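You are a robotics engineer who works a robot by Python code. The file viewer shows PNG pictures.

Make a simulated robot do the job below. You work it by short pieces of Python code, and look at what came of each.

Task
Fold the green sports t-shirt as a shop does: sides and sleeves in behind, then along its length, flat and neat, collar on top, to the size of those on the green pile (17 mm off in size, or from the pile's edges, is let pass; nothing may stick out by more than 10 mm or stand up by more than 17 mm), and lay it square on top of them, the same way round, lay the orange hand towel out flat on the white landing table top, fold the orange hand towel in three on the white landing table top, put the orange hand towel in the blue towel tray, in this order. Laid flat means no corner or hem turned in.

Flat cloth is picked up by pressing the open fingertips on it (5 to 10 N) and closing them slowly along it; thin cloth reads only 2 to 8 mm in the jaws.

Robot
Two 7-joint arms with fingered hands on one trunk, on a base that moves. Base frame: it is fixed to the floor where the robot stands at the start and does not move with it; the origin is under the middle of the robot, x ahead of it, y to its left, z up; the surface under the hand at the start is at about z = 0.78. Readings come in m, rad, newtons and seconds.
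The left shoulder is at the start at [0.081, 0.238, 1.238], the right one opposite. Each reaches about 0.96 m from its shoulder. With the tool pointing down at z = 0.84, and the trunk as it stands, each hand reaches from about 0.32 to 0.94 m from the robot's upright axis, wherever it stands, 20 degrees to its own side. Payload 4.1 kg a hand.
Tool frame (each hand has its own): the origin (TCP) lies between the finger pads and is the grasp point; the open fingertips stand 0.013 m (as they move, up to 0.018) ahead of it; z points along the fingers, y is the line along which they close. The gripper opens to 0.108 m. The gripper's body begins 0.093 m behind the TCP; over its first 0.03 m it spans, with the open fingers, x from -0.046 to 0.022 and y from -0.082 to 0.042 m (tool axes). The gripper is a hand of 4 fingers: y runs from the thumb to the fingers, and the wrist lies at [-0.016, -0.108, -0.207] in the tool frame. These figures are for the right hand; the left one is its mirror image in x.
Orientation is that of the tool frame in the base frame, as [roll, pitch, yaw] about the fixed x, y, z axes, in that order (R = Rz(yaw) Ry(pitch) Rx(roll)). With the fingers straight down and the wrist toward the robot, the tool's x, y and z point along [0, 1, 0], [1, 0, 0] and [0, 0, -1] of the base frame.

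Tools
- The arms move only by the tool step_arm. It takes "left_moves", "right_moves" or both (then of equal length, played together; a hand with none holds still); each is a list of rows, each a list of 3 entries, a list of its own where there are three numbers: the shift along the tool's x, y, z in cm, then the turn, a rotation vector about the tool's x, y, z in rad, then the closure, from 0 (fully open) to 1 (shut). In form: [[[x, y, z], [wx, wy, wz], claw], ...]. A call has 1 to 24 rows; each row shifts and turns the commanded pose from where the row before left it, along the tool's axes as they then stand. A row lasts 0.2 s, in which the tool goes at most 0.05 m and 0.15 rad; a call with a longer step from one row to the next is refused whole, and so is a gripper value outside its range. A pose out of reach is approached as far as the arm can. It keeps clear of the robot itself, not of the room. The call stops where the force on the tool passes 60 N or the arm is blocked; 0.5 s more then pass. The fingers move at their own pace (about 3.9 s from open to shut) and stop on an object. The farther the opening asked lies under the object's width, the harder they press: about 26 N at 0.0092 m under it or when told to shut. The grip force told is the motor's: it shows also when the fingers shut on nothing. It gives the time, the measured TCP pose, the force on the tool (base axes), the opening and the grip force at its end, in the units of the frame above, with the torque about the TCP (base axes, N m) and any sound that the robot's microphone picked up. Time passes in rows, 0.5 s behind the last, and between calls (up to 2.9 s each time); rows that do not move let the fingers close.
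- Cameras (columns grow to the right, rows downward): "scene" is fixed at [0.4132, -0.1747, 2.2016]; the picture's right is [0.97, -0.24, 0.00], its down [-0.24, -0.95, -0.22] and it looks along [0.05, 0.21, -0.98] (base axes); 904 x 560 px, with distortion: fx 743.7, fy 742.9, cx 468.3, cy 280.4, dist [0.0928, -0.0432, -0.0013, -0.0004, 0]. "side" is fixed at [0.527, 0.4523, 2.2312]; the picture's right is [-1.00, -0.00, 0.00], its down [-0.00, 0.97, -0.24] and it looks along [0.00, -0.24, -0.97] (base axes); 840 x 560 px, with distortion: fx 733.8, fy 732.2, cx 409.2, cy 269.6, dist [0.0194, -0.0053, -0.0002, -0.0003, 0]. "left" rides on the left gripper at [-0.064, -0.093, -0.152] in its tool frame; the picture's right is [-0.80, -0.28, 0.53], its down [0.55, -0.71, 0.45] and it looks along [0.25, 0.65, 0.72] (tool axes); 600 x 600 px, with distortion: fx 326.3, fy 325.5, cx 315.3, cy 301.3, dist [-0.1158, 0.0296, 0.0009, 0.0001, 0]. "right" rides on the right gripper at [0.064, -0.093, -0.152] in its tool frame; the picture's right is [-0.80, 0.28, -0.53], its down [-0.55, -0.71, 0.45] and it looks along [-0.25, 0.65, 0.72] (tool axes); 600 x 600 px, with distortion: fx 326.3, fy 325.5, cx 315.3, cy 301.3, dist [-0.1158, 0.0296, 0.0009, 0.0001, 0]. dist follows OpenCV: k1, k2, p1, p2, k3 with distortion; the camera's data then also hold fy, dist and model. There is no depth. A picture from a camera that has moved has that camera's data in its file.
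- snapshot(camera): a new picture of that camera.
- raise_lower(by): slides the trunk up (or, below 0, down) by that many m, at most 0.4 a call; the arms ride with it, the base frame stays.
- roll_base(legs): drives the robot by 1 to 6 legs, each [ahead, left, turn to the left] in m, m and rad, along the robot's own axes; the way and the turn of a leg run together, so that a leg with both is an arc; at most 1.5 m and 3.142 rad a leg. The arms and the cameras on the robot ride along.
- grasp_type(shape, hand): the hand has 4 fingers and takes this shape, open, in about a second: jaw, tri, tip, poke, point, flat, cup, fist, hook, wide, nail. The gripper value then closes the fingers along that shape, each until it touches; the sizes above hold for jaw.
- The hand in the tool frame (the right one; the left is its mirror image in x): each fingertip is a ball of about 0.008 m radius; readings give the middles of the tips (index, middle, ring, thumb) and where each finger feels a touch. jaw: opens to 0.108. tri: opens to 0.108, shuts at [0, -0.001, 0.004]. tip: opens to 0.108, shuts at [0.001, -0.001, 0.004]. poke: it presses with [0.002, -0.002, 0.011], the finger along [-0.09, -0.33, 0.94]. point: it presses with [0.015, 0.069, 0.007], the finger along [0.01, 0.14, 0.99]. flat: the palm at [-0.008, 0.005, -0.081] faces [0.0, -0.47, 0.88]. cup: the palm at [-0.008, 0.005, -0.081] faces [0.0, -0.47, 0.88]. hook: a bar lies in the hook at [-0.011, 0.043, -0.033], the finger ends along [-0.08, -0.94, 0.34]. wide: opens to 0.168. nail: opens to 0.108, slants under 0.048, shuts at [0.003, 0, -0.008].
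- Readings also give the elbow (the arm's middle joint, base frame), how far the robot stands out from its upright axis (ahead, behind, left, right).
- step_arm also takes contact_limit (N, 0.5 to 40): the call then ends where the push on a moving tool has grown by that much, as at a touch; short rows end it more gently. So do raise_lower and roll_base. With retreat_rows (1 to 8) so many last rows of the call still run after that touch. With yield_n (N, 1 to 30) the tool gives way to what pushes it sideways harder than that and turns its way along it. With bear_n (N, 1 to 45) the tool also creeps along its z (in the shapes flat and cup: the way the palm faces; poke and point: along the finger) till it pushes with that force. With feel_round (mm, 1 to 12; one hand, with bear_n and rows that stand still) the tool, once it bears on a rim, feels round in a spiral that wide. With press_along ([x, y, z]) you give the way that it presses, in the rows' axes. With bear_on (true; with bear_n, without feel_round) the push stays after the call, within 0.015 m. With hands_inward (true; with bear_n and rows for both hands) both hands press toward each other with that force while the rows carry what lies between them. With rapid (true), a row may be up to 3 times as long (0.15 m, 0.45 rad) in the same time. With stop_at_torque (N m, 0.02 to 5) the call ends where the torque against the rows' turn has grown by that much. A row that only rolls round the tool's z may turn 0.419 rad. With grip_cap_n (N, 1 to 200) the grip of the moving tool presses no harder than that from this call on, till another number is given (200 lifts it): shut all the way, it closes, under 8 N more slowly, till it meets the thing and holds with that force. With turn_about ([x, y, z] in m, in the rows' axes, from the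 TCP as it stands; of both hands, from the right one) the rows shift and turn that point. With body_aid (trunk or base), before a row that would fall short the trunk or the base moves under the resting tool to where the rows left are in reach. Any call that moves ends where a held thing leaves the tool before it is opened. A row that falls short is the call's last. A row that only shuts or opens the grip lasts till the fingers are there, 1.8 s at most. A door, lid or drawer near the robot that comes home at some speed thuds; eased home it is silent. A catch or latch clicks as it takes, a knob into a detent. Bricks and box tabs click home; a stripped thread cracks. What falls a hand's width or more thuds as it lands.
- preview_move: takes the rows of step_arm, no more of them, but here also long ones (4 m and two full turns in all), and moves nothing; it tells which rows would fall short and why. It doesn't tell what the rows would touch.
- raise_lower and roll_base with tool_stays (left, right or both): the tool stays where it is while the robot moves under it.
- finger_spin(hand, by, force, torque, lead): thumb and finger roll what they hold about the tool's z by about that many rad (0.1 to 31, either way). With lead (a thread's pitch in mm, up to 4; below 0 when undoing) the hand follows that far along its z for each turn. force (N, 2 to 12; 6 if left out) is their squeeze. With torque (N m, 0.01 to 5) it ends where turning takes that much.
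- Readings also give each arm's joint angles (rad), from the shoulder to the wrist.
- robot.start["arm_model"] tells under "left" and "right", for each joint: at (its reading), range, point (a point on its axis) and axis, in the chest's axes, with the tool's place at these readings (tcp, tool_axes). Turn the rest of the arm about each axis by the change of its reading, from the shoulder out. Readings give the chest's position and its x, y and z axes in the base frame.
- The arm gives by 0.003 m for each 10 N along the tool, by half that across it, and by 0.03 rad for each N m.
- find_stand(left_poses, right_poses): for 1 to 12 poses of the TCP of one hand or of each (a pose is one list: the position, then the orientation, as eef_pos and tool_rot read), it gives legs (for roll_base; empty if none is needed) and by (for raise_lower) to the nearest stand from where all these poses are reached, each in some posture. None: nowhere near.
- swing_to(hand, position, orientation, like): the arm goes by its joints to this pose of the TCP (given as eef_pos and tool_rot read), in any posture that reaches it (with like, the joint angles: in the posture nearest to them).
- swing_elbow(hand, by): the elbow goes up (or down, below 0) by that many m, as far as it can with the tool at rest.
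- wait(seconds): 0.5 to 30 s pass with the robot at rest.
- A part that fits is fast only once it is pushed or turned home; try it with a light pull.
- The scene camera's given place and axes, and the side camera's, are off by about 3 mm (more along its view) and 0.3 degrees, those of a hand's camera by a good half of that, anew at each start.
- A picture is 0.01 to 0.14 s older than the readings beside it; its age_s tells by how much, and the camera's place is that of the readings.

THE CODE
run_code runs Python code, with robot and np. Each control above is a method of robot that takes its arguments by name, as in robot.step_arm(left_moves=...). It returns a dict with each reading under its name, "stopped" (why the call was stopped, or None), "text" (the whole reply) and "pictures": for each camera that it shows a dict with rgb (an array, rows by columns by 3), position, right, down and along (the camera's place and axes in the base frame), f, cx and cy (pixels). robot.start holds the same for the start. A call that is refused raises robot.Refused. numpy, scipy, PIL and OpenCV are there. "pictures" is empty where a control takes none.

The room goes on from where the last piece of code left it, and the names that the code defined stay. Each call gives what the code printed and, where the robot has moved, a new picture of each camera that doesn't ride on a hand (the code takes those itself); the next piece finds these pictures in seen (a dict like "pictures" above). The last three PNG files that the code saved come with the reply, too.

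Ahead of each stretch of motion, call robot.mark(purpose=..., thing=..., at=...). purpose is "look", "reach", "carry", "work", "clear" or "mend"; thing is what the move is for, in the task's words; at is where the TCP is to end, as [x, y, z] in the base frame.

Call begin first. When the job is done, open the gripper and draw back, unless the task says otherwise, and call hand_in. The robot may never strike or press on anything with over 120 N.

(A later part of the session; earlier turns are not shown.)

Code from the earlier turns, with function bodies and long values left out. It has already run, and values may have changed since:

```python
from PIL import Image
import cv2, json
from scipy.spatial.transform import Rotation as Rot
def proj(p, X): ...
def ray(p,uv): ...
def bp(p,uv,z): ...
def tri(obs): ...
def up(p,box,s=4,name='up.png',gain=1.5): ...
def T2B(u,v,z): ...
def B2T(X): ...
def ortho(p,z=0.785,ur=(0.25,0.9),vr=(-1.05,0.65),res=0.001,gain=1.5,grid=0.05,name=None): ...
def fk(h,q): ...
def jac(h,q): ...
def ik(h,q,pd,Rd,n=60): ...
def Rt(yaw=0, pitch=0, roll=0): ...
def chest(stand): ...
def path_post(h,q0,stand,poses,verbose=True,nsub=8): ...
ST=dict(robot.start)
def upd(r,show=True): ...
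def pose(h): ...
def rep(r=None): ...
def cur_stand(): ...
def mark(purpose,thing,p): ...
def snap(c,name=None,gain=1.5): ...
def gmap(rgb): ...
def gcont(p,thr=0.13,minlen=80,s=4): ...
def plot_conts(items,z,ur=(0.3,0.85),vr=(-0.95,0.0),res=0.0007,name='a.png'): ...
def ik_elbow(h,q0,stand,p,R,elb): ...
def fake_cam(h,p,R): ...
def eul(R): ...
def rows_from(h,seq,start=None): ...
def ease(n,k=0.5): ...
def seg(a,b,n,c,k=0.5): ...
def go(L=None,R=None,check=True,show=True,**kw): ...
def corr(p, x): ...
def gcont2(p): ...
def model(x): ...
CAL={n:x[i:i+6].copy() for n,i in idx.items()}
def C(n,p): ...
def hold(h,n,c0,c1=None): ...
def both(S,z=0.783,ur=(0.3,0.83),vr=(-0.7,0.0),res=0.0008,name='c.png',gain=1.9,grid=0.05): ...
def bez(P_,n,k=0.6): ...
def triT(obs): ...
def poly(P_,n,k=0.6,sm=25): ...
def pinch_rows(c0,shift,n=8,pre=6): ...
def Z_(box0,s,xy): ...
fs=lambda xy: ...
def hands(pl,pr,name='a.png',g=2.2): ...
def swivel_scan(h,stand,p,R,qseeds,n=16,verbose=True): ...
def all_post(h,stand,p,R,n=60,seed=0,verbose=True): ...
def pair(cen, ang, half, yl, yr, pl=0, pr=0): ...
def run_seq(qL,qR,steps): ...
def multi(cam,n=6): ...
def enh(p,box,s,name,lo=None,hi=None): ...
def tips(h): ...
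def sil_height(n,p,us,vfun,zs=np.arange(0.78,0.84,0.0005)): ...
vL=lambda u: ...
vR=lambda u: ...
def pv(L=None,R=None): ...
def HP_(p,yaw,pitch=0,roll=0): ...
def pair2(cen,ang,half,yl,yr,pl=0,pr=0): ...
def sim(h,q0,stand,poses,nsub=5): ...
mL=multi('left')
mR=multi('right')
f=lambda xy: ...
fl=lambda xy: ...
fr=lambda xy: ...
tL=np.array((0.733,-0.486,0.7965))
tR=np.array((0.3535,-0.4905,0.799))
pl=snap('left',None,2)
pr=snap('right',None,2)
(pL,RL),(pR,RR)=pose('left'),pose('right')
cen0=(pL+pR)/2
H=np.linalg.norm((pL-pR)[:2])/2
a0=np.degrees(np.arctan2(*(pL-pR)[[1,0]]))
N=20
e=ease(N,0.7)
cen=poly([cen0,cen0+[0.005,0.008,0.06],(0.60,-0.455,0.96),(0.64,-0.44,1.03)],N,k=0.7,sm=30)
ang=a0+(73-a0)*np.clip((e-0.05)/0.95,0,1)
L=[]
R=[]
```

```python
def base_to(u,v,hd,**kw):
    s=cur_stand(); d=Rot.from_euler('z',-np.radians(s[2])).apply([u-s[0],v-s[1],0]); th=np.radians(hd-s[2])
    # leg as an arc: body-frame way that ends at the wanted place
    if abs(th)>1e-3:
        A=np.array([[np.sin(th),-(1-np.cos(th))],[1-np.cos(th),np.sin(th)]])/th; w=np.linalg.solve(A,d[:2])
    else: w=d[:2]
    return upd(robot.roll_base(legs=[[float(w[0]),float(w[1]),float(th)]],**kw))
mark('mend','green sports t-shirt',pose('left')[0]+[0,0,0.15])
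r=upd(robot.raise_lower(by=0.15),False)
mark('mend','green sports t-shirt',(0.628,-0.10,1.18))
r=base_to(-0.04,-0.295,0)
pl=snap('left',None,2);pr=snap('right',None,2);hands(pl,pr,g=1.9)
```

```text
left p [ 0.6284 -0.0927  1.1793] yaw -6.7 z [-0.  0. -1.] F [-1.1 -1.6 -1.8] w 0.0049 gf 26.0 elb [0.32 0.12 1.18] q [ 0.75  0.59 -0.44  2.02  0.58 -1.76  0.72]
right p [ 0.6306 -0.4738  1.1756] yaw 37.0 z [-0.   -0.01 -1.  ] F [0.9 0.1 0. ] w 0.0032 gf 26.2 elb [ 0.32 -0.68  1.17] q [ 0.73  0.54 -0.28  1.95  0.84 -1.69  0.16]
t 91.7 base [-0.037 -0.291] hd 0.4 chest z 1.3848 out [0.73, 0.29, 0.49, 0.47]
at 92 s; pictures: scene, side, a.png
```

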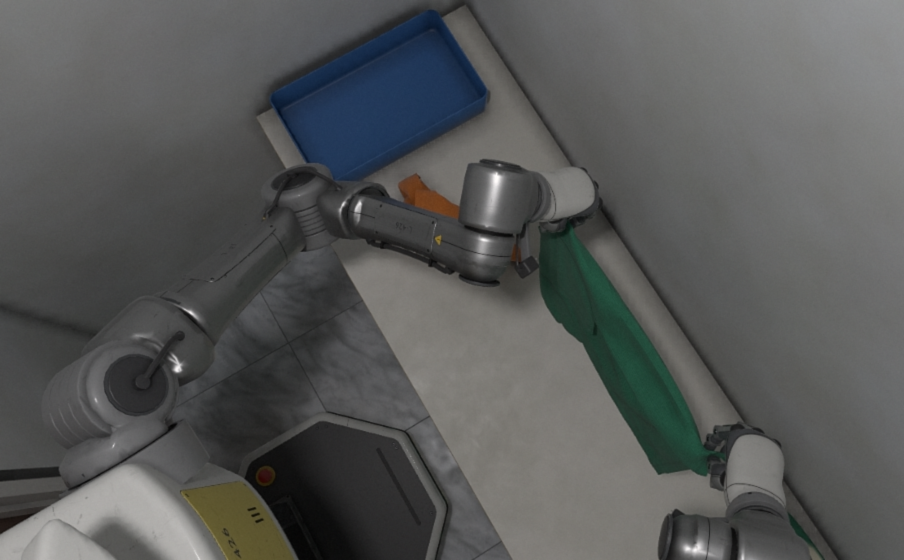

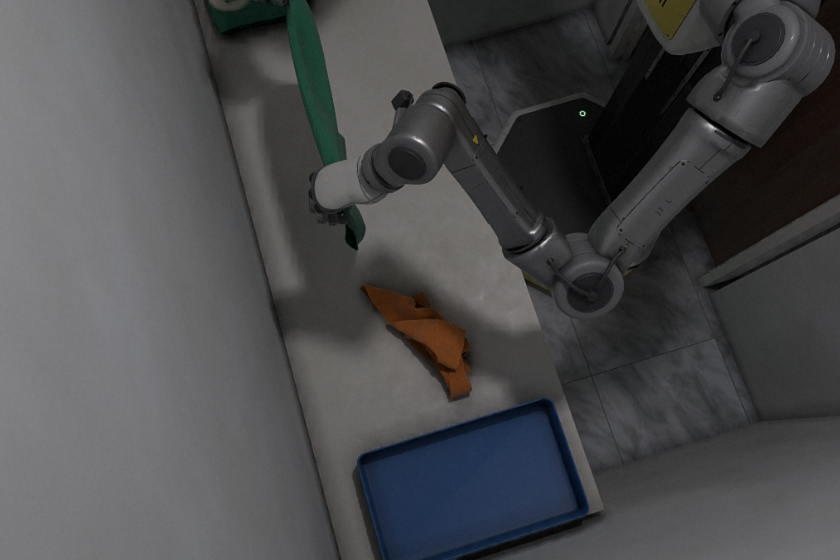

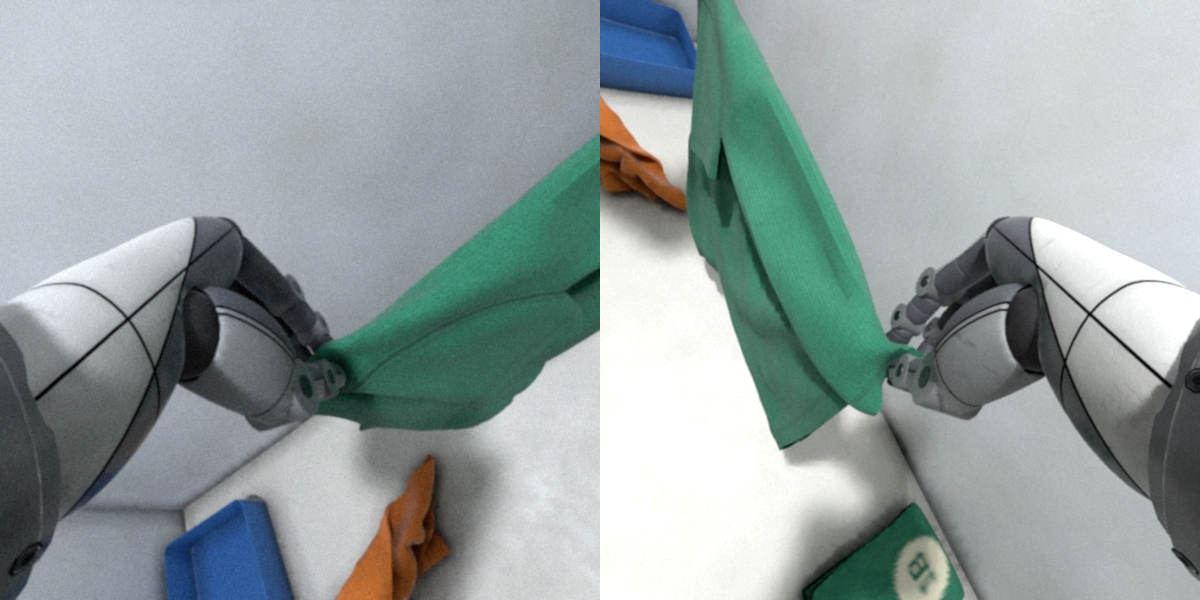

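```python
mR=multi('right',4);mS=multi('scene',4);mD=multi('side',4)
up(mR,(60,0,330,470),2.6,'a.png',gain=2.8)
up(mS,(520,200,730,490),4,'b.png',gain=3.2)
up(mD,(270,0,400,270),4,'c.png',gain=3.2)
print(triT([('right',mR,(181,449)),('scene',mS,(659,473))]))
```

```text
(array([ 0.5971, -0.4868,  0.9551]), [array([-0.3,  0.1]), array([ 0.2, -0.1])])
at 94 s; pictures: a.png, b.png, c.png
```

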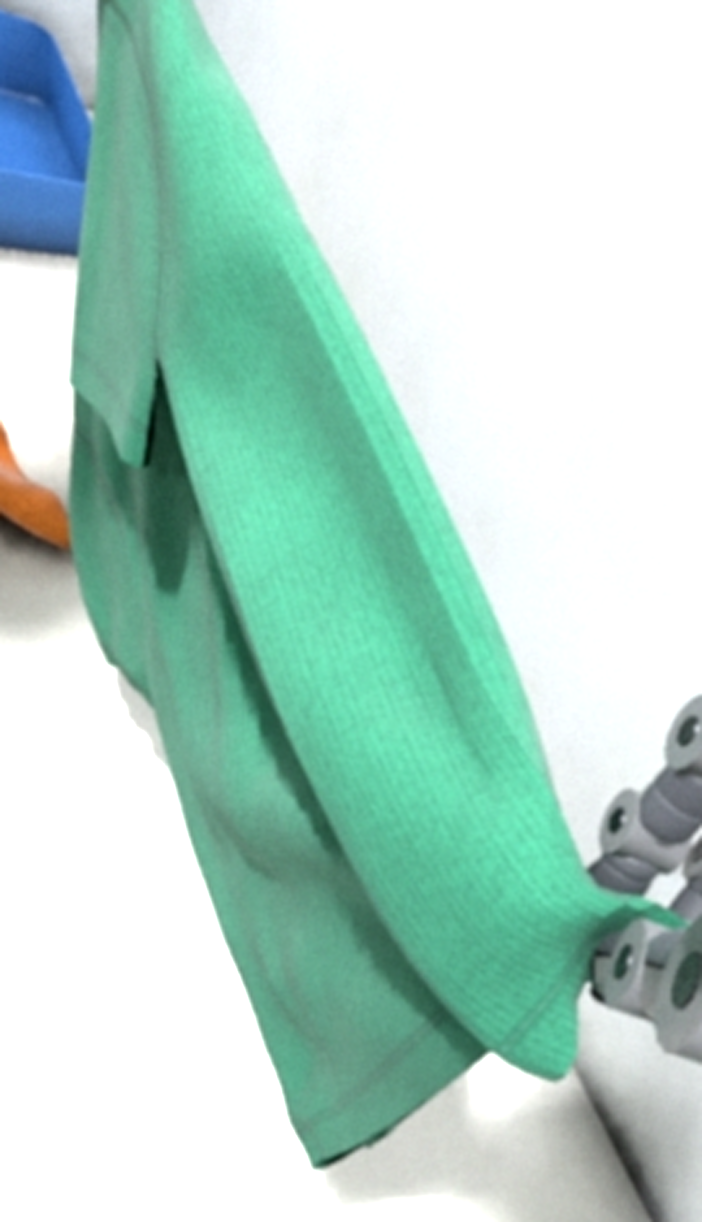

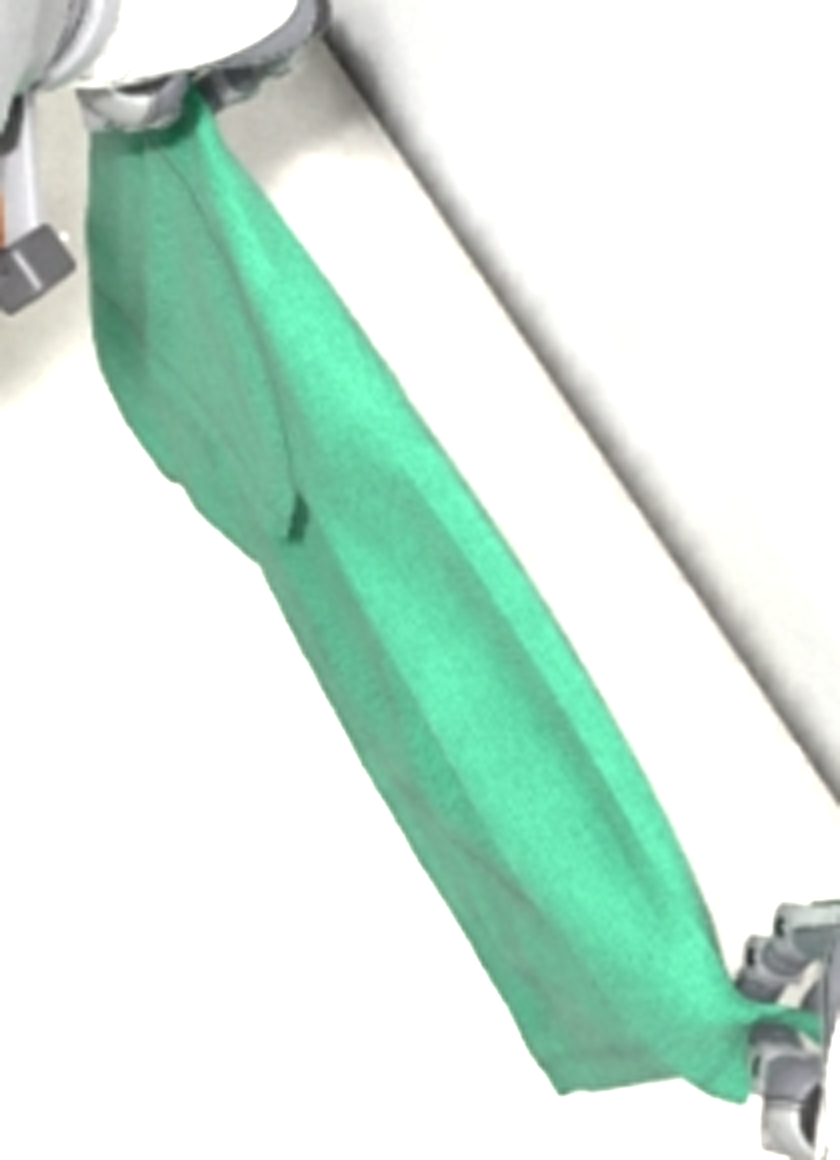

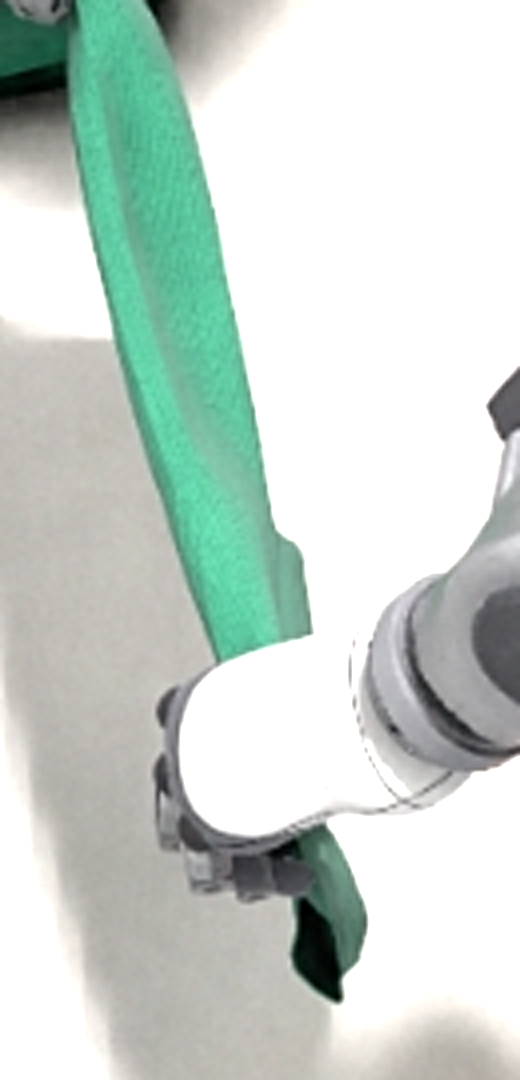

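```python
print(triT([('right',mR,(102,254)),('scene',mS,(563.7,320.5))]))
print(triT([('right',mR,(117.7,271)),('scene',mS,(585.5,341))]))
print('sleeve1 lower corner',triT([('right',mR,(116,178)),('scene',mS,(592.5,335))]))
mL=multi('left',4)
up(mL,(300,120,600,470),3.4,'a.png',gain=3)
up(mR,(60,100,200,330),5,'b.png',gain=3)
im=np.clip(mR['rgb']*2.2,0,255).astype(np.uint8).copy()
for z in np.arange(0.80,1.2,0.05):
    uv=proj(C('right',mR),T2B(np.full(30,0.625),np.linspace(-0.05,-0.49,30),np.full(30,z))); cv2.polylines(im,[uv.astype(np.int32)],False,(255,0,0),1)
for v in(-0.05,-0.16,-0.24,-0.49):
    uv=proj(C('right',mR),T2B(np.full(30,0.625),np.full(30,v),np.linspace(0.8,1.15,30))); cv2.polylines(im,[uv.astype(np.int32)],False,(0,0,255),1)
Image.fromarray(cv2.resize(im[:500,:350],None,fx=2,fy=2)).save('c.png')
```

```text
(array([ 0.6143, -0.1908,  0.8658]), [array([ 0.8, -0.2]), array([-0.5,  0.3])])
(array([ 0.619 , -0.2441,  0.9043]), [array([ 1.8, -0.4]), array([-1.1,  0.6])])
sleeve1 lower corner (array([ 0.5984, -0.2488,  1.0833]), [array([-0.3,  0. ]), array([ 0.2, -0.1])])
at 94 s; pictures: a.png, b.png, c.png
```

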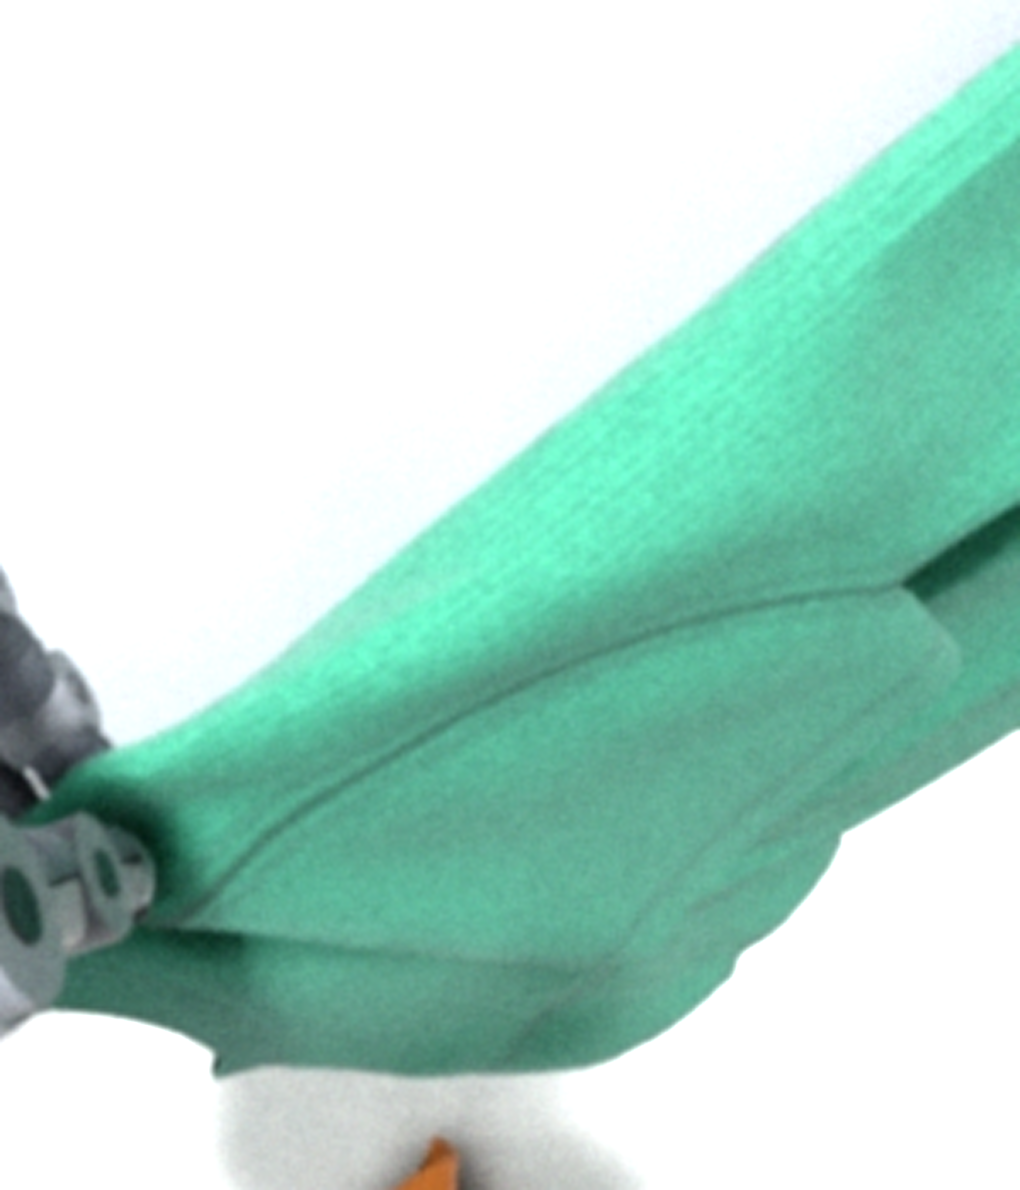

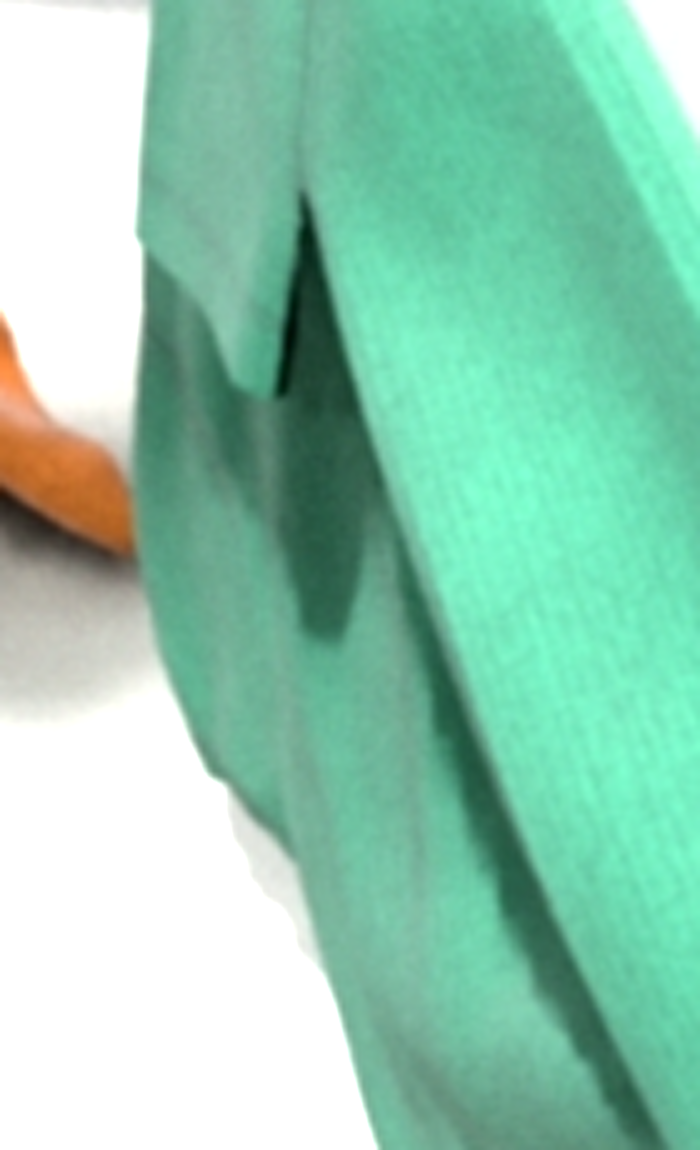

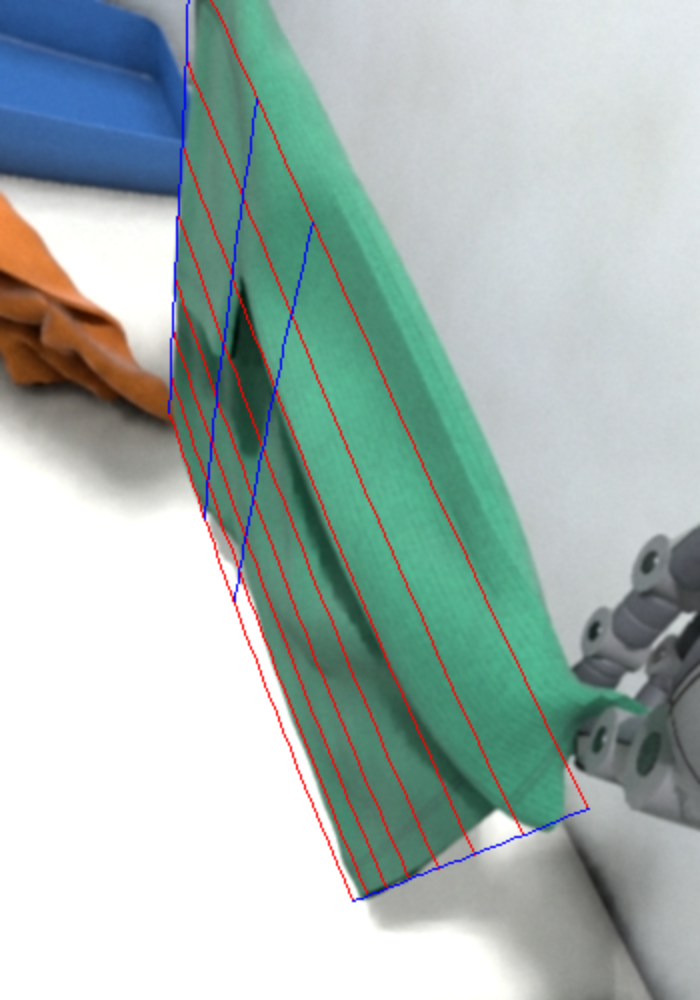

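```python
(pL,RL),(pR,RR)=pose('left'),pose('right')
vL_,vR_=-0.153,-0.538
mark('mend','green sports t-shirt',(0.40,vL_,0.803))
r=go(L=seg((pL,RL),((0.755,vL_,1.135),Rt(-7,15)),10,1,k=1),R=seg((pR,RR),((0.755,vR_,1.135),Rt(37,15)),10,1,k=1),show=False)
N=24
d=poly([(0.755,0,1.135),(0.735,0,1.108),(0.675,0,1.078),(0.43,0,0.820),(0.40,0,0.803)],N,k=0.7,sm=12)
pit=15*np.clip(1-ease(N,0.7)*2,0,1)
r=go(L=[(x+[0,vL_,0],Rt(-7,a),1) for x,a in zip(d,pit)],R=[(x+[0,vR_,0],Rt(37,a),1) for x,a in zip(d,pit)])
pl=snap('left',None,2);pr=snap('right',None,2);hands(pl,pr,g=2)
S={n:snap(n) for n in('scene','side')}
both(S,z=0.786,gain=2.2,vr=(-0.65,-0.03),res=0.0007)
```

```text
left p [ 0.4    -0.1549  0.8035] yaw -6.9 z [ 0.  0. -1.] F [-0.9 -0.6  0.1] w 0.0046 gf 26.1 elb [0.04 0.09 1.03] q [-0.04  0.45 -0.87  1.88 -0.25 -1.08  0.92]
right p [ 0.3996 -0.5365  0.8028] yaw 36.9 z [ 0.  0. -1.] F [ 0.6  0.7 -0.6] w 0.0024 gf 25.9 elb [-0.01 -0.69  1.04] q [-0.19  0.46 -0.38  1.96  0.5  -0.96 -0.24]
t 103.0 base [-0.037 -0.291] hd 0.4 chest z 1.3851 out [0.5, 0.29, 0.46, 0.48]
{"left joints allow a turn about the tool's z of": [1.571, -1.222], "right joints allow a turn about the tool's z of": [0.873, -4.712]}
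at 103 s; pictures: scene, side, a.png, c.png
```

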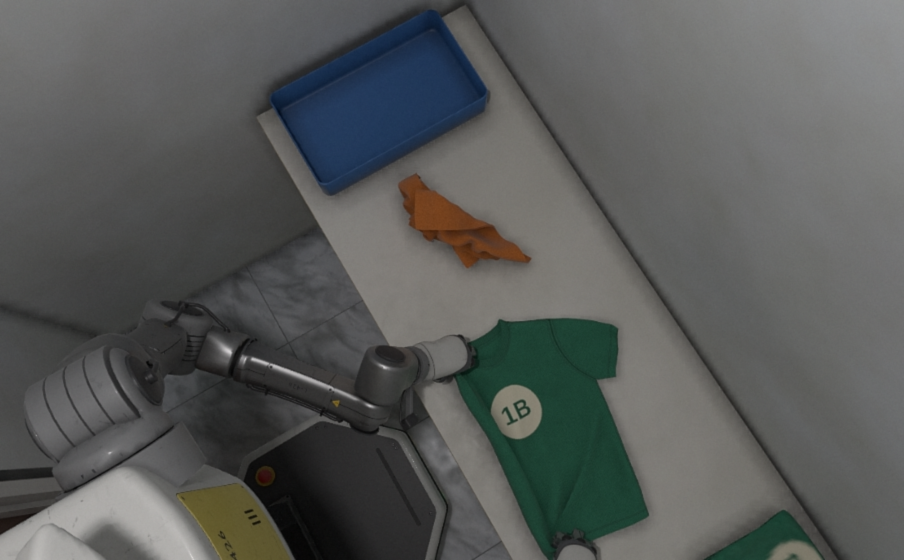

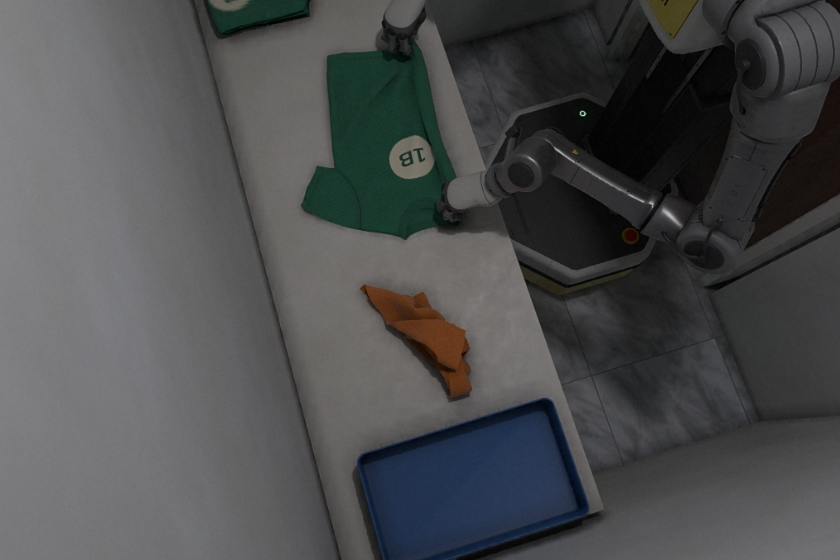

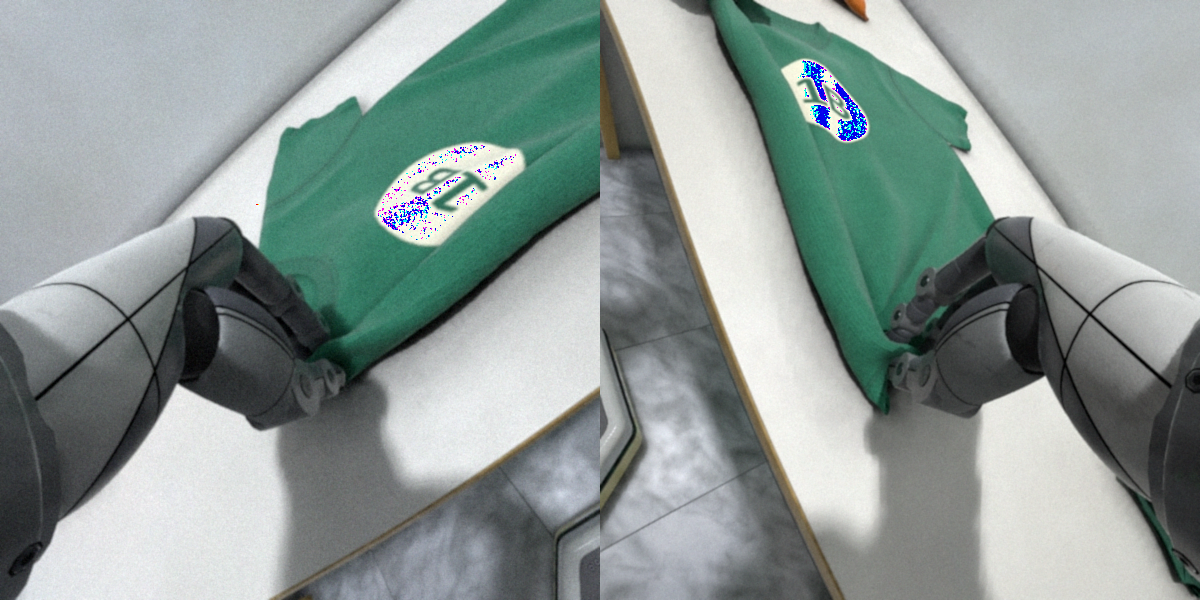

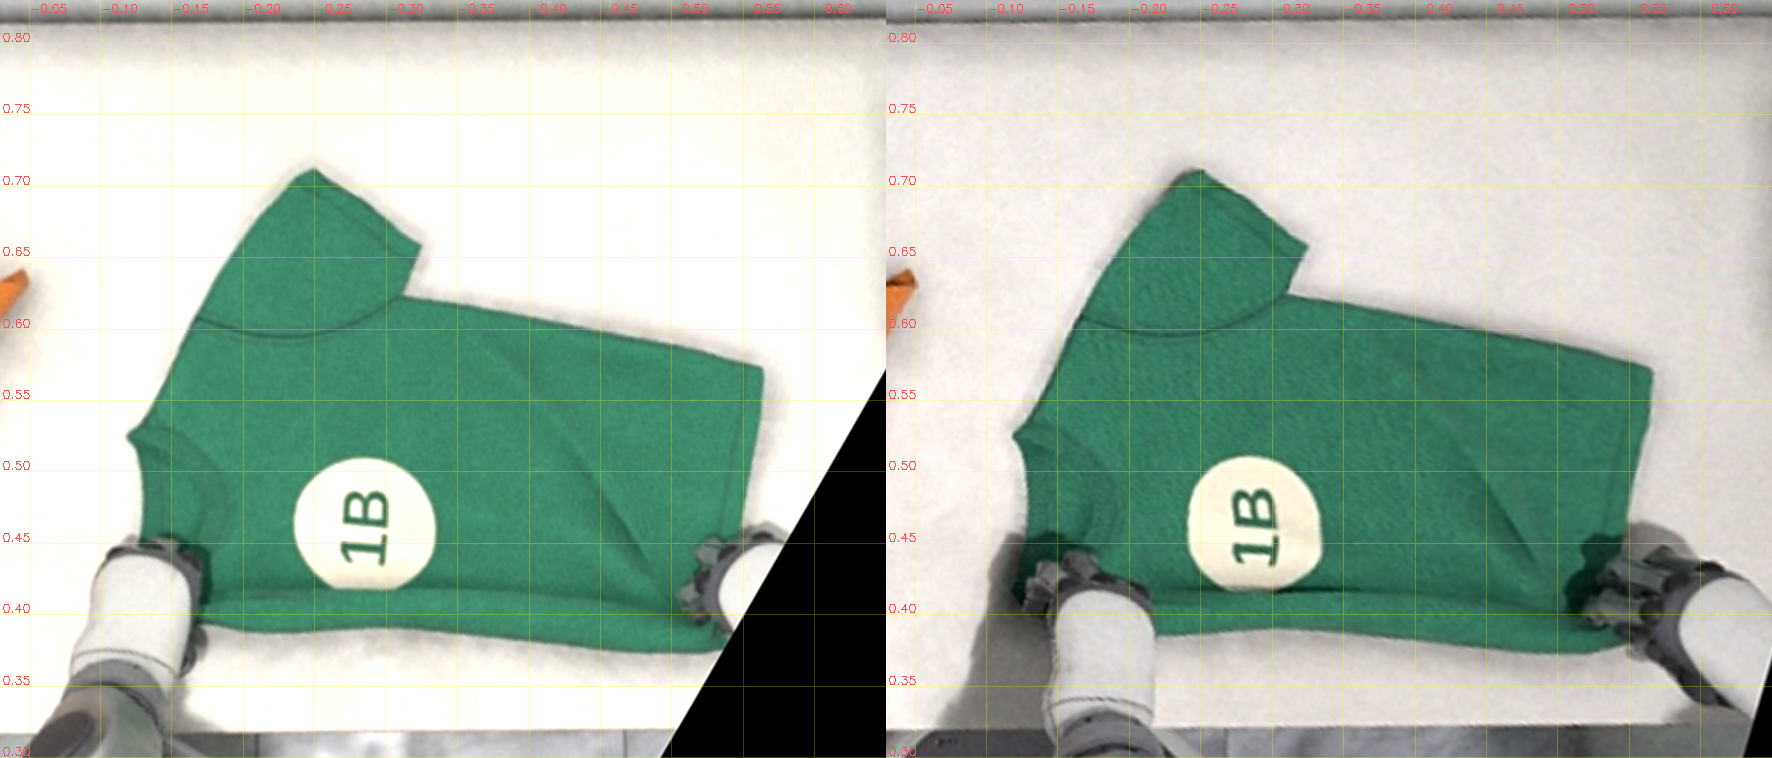

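```python
rep()
S={'scene':multi('scene',3),'side':multi('side',3)}
both(S,0.79,(0.28,0.82),(-0.70,0.0),0.001,'o.png',1.3)
```

```text
left p [ 0.4    -0.1549  0.8035] yaw -6.9 z [ 0.  0. -1.] F [-0.9 -0.6  0.1] w 0.0046 gf 26.1 elb [0.04 0.09 1.03] q [-0.04  0.45 -0.87  1.88 -0.25 -1.08  0.92]
right p [ 0.3996 -0.5365  0.8028] yaw 36.9 z [ 0.  0. -1.] F [ 0.6  0.7 -0.6] w 0.0024 gf 25.9 elb [-0.01 -0.69  1.04] q [-0.19  0.46 -0.38  1.96  0.5  -0.96 -0.24]
t 103.0 base [-0.037 -0.291] hd 0.4 chest z 1.3851 out [0.5, 0.29, 0.46, 0.48]
at 103 s; pictures: o.png
```

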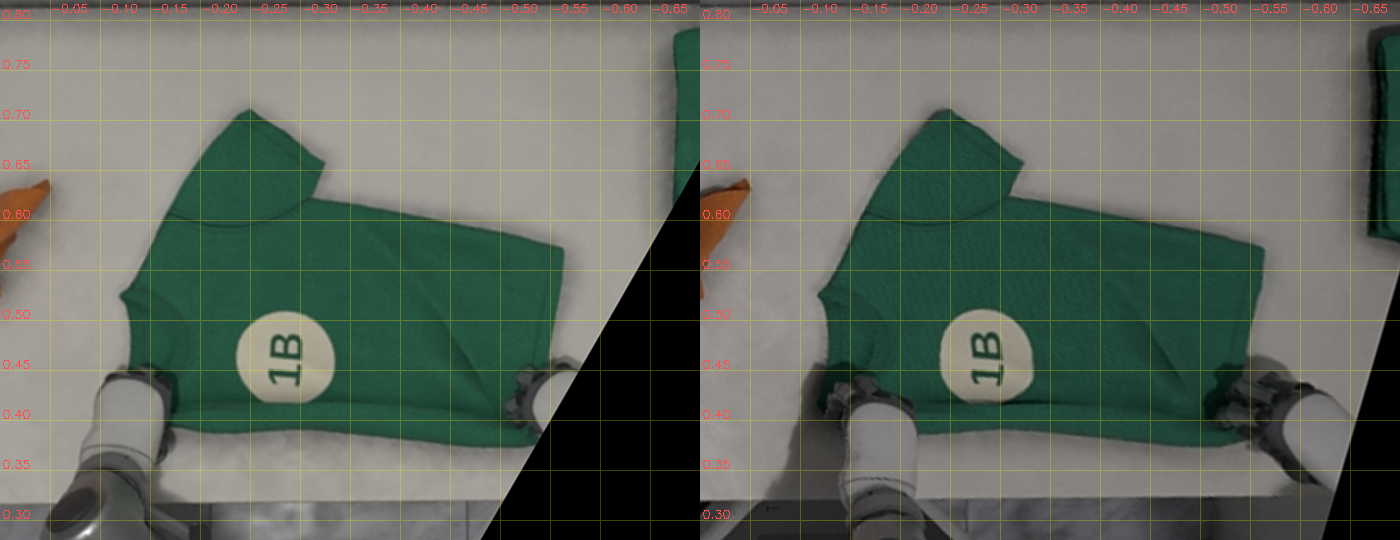

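```python
pl=multi('left',3); pr=multi('right',3)
hands(pl,pr,'a.png',1.8)
both(S,0.79,(0.33,0.65),(-0.62,-0.08),0.0007,'o.png',1.8)
print(tips('left')); print(tips('right'))
```

```text
[[ 0.41166459 -0.16187198  0.79979778]
 [ 0.41066573 -0.14684014  0.79915253]
 [ 0.40847777 -0.12825801  0.80311829]
 [ 0.39496608 -0.15583002  0.80218621]]
[[ 0.40124766 -0.52074047  0.79936203]
 [ 0.41686804 -0.5380173   0.79722319]
 [ 0.42049677 -0.55619394  0.80256101]
 [ 0.39542134 -0.53713128  0.80069072]]
at 103 s; pictures: a.png, o.png
```

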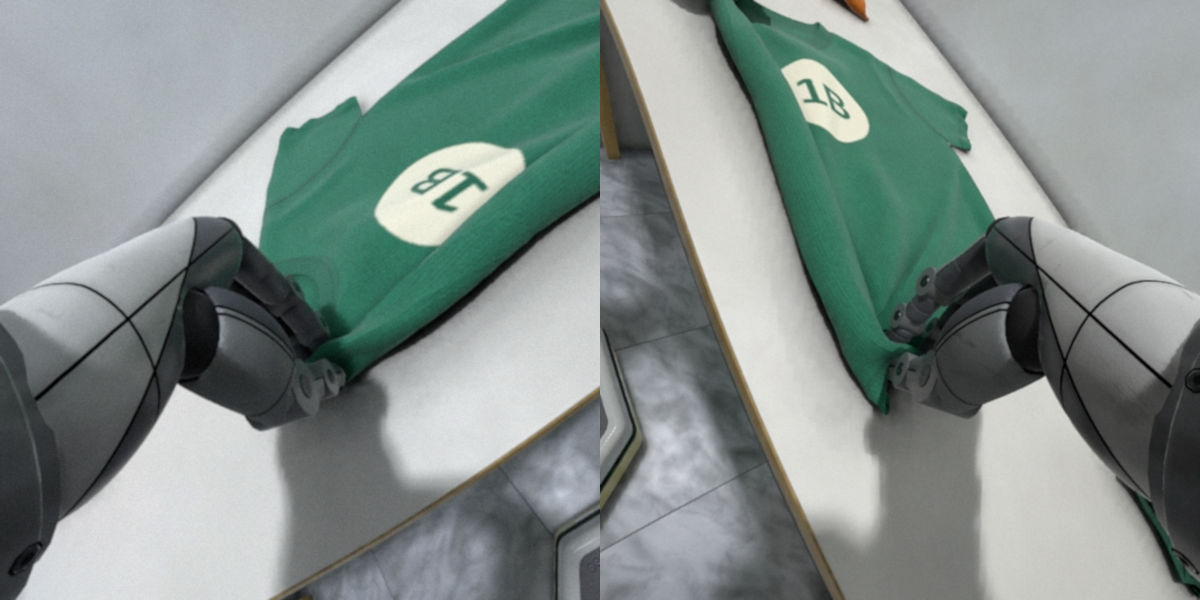

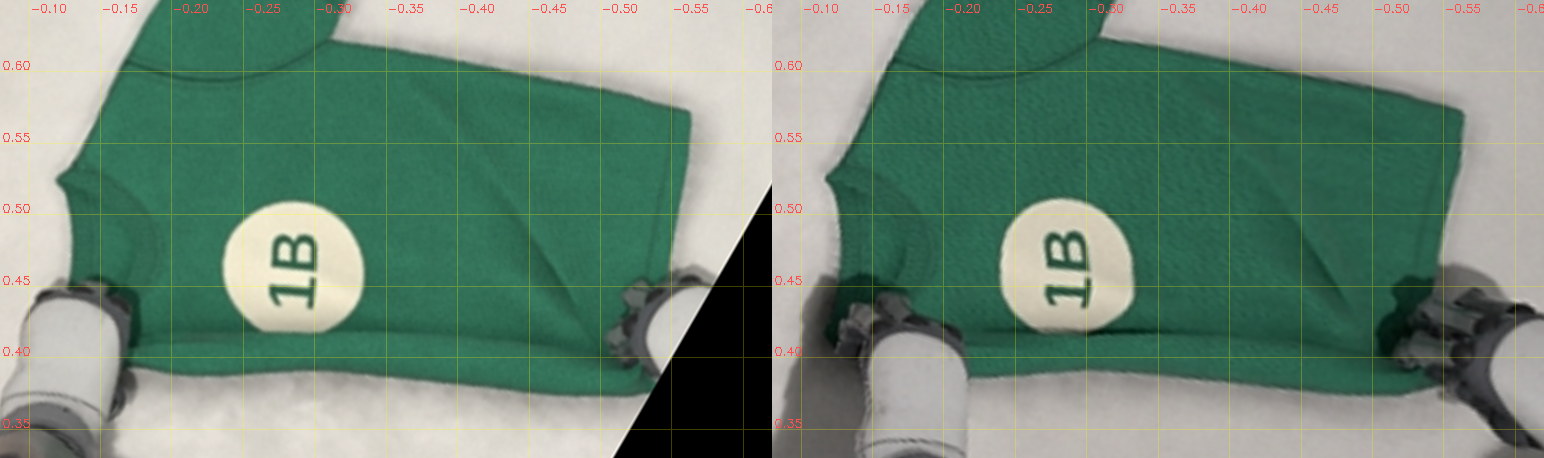

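```python
up(pr,(180,220,420,460),4,'a.png',2.4)
up(pl,(230,240,470,440),4,'b.png',2.4)
Image.fromarray(np.vstack([ortho(C('right',pr) if 'right' in CAL else pr,z=0.787,ur=(0.33,0.66),vr=(-0.62,-0.08),res=0.0007,gain=1.9),ortho(C('left',pl) if 'left' in CAL else pl,z=0.787,ur=(0.33,0.66),vr=(-0.62,-0.08),res=0.0007,gain=1.9)])).save('c.png')
```

```text
at 103 s; pictures: a.png, b.png, c.png
```

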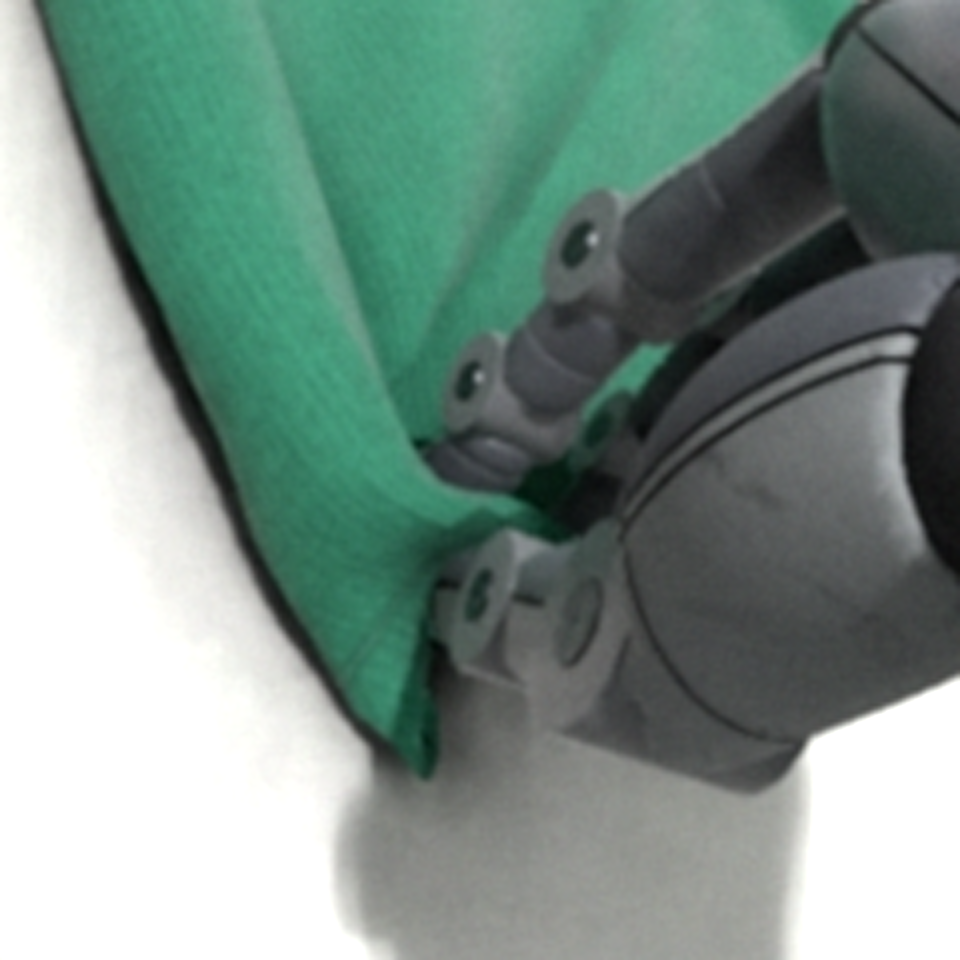

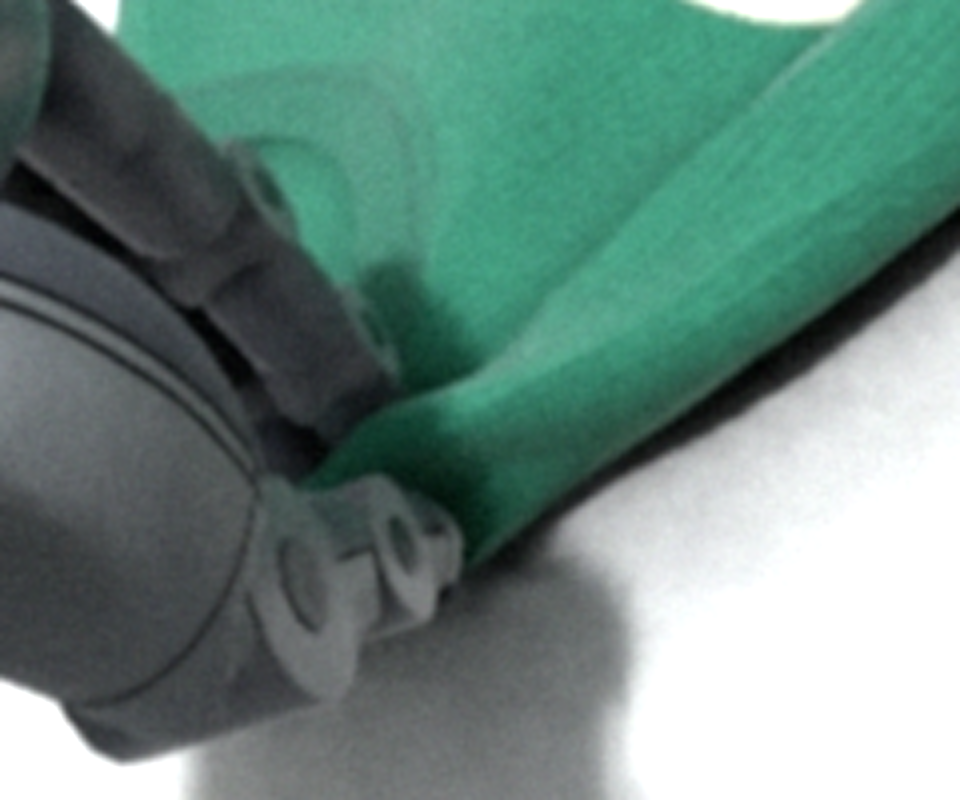

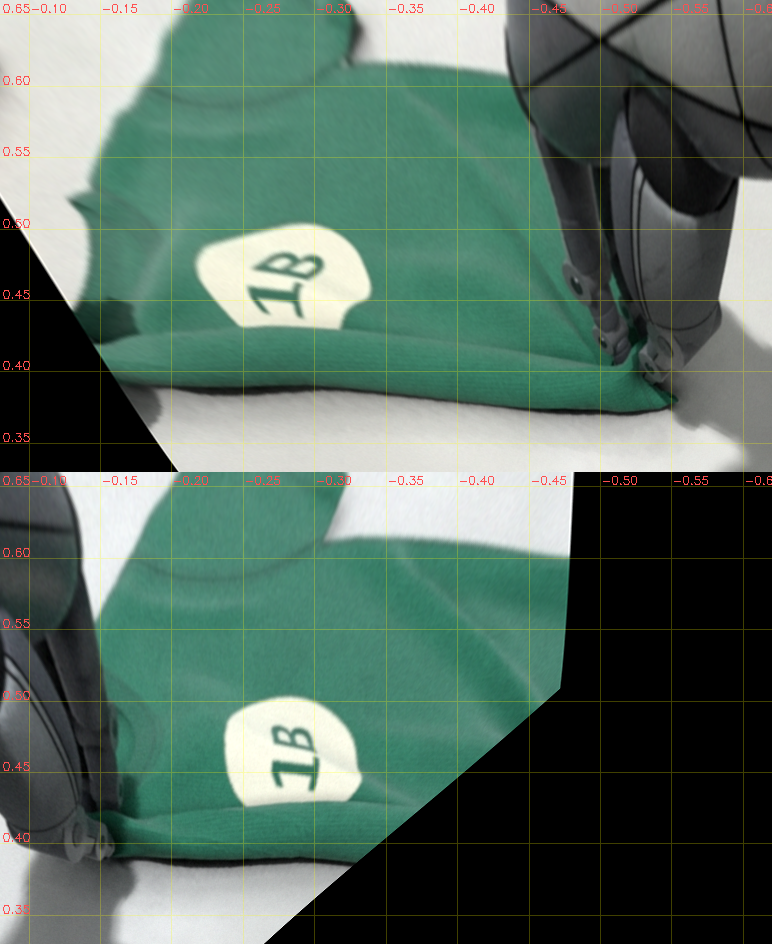

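```python
pL,RL=pose('left'); pR,RR=pose('right')
mark('clear','green sports t-shirt',[0.37,-0.155,0.885])
def rel(p,R0,R1,dv=0):
    rows=[]
    du=[-0.002,-0.005,-0.010,-0.016,-0.023,-0.030,-0.037,-0.043,-0.047,-0.048,-0.046,-0.040,-0.030]
    dz=[0,0.001,0.002,0.003,0.004,0.004,0.005,0.007,0.013,0.026,0.045,0.066,0.082]
    cs=[0.94,0.89,0.84,0.79,0.74,0.69,0.64,0.59,0.54,0.52,0.52,0.52,0.52]
    rv=Rot.from_matrix(R0.T@R1).as_rotvec()
    ss=[0,0,0.04,0.1,0.18,0.27,0.37,0.48,0.6,0.72,0.84,0.94,1]
    for a,b,c,s in zip(du,dz,cs,ss):
        rows.append((p+np.array([a,dv*s,b]),R0@Rot.from_rotvec(rv*s).as_matrix(),c))
    return rows
r=go(L=rel(pL,RL,Rt(-7)),R=rel(pR,RR,Rt(5),dv=0.006))
S={'scene':multi('scene',3),'side':multi('side',3)}
both(S,0.79,(0.30,0.75),(-0.64,-0.06),0.0008,'o.png',1.7)
pl=multi('left',3); pr=multi('right',3); hands(pl,pr,'a.png',1.8)
```

```text
left p [ 0.3706 -0.1533  0.8844] yaw -6.9 z [-0. -0. -1.] F [-2.9 -1.3  0. ] w 0.0508 gf 0.0 elb [0.02 0.11 1.03] q [-0.06  0.49 -0.87  2.18 -0.22 -1.31  0.87]
right p [ 0.3702 -0.5301  0.8844] yaw 4.9 z [-0.01  0.   -1.  ] F [-0.6  0.2 -1.7] w 0.0511 gf 0.1 elb [-0.06 -0.6   1.02] q [-0.32  0.22 -0.34  2.23 -0.05 -1.23  0.26]
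t 106.1 base [-0.037 -0.291] hd 0.4 chest z 1.3846 out [0.48, 0.29, 0.48, 0.37]
{"left joints allow a turn about the tool's z of": [5.585, -1.222], "right joints allow a turn about the tool's z of": [0.524, -5.411]}
at 106 s; pictures: scene, side, o.png, a.png
```

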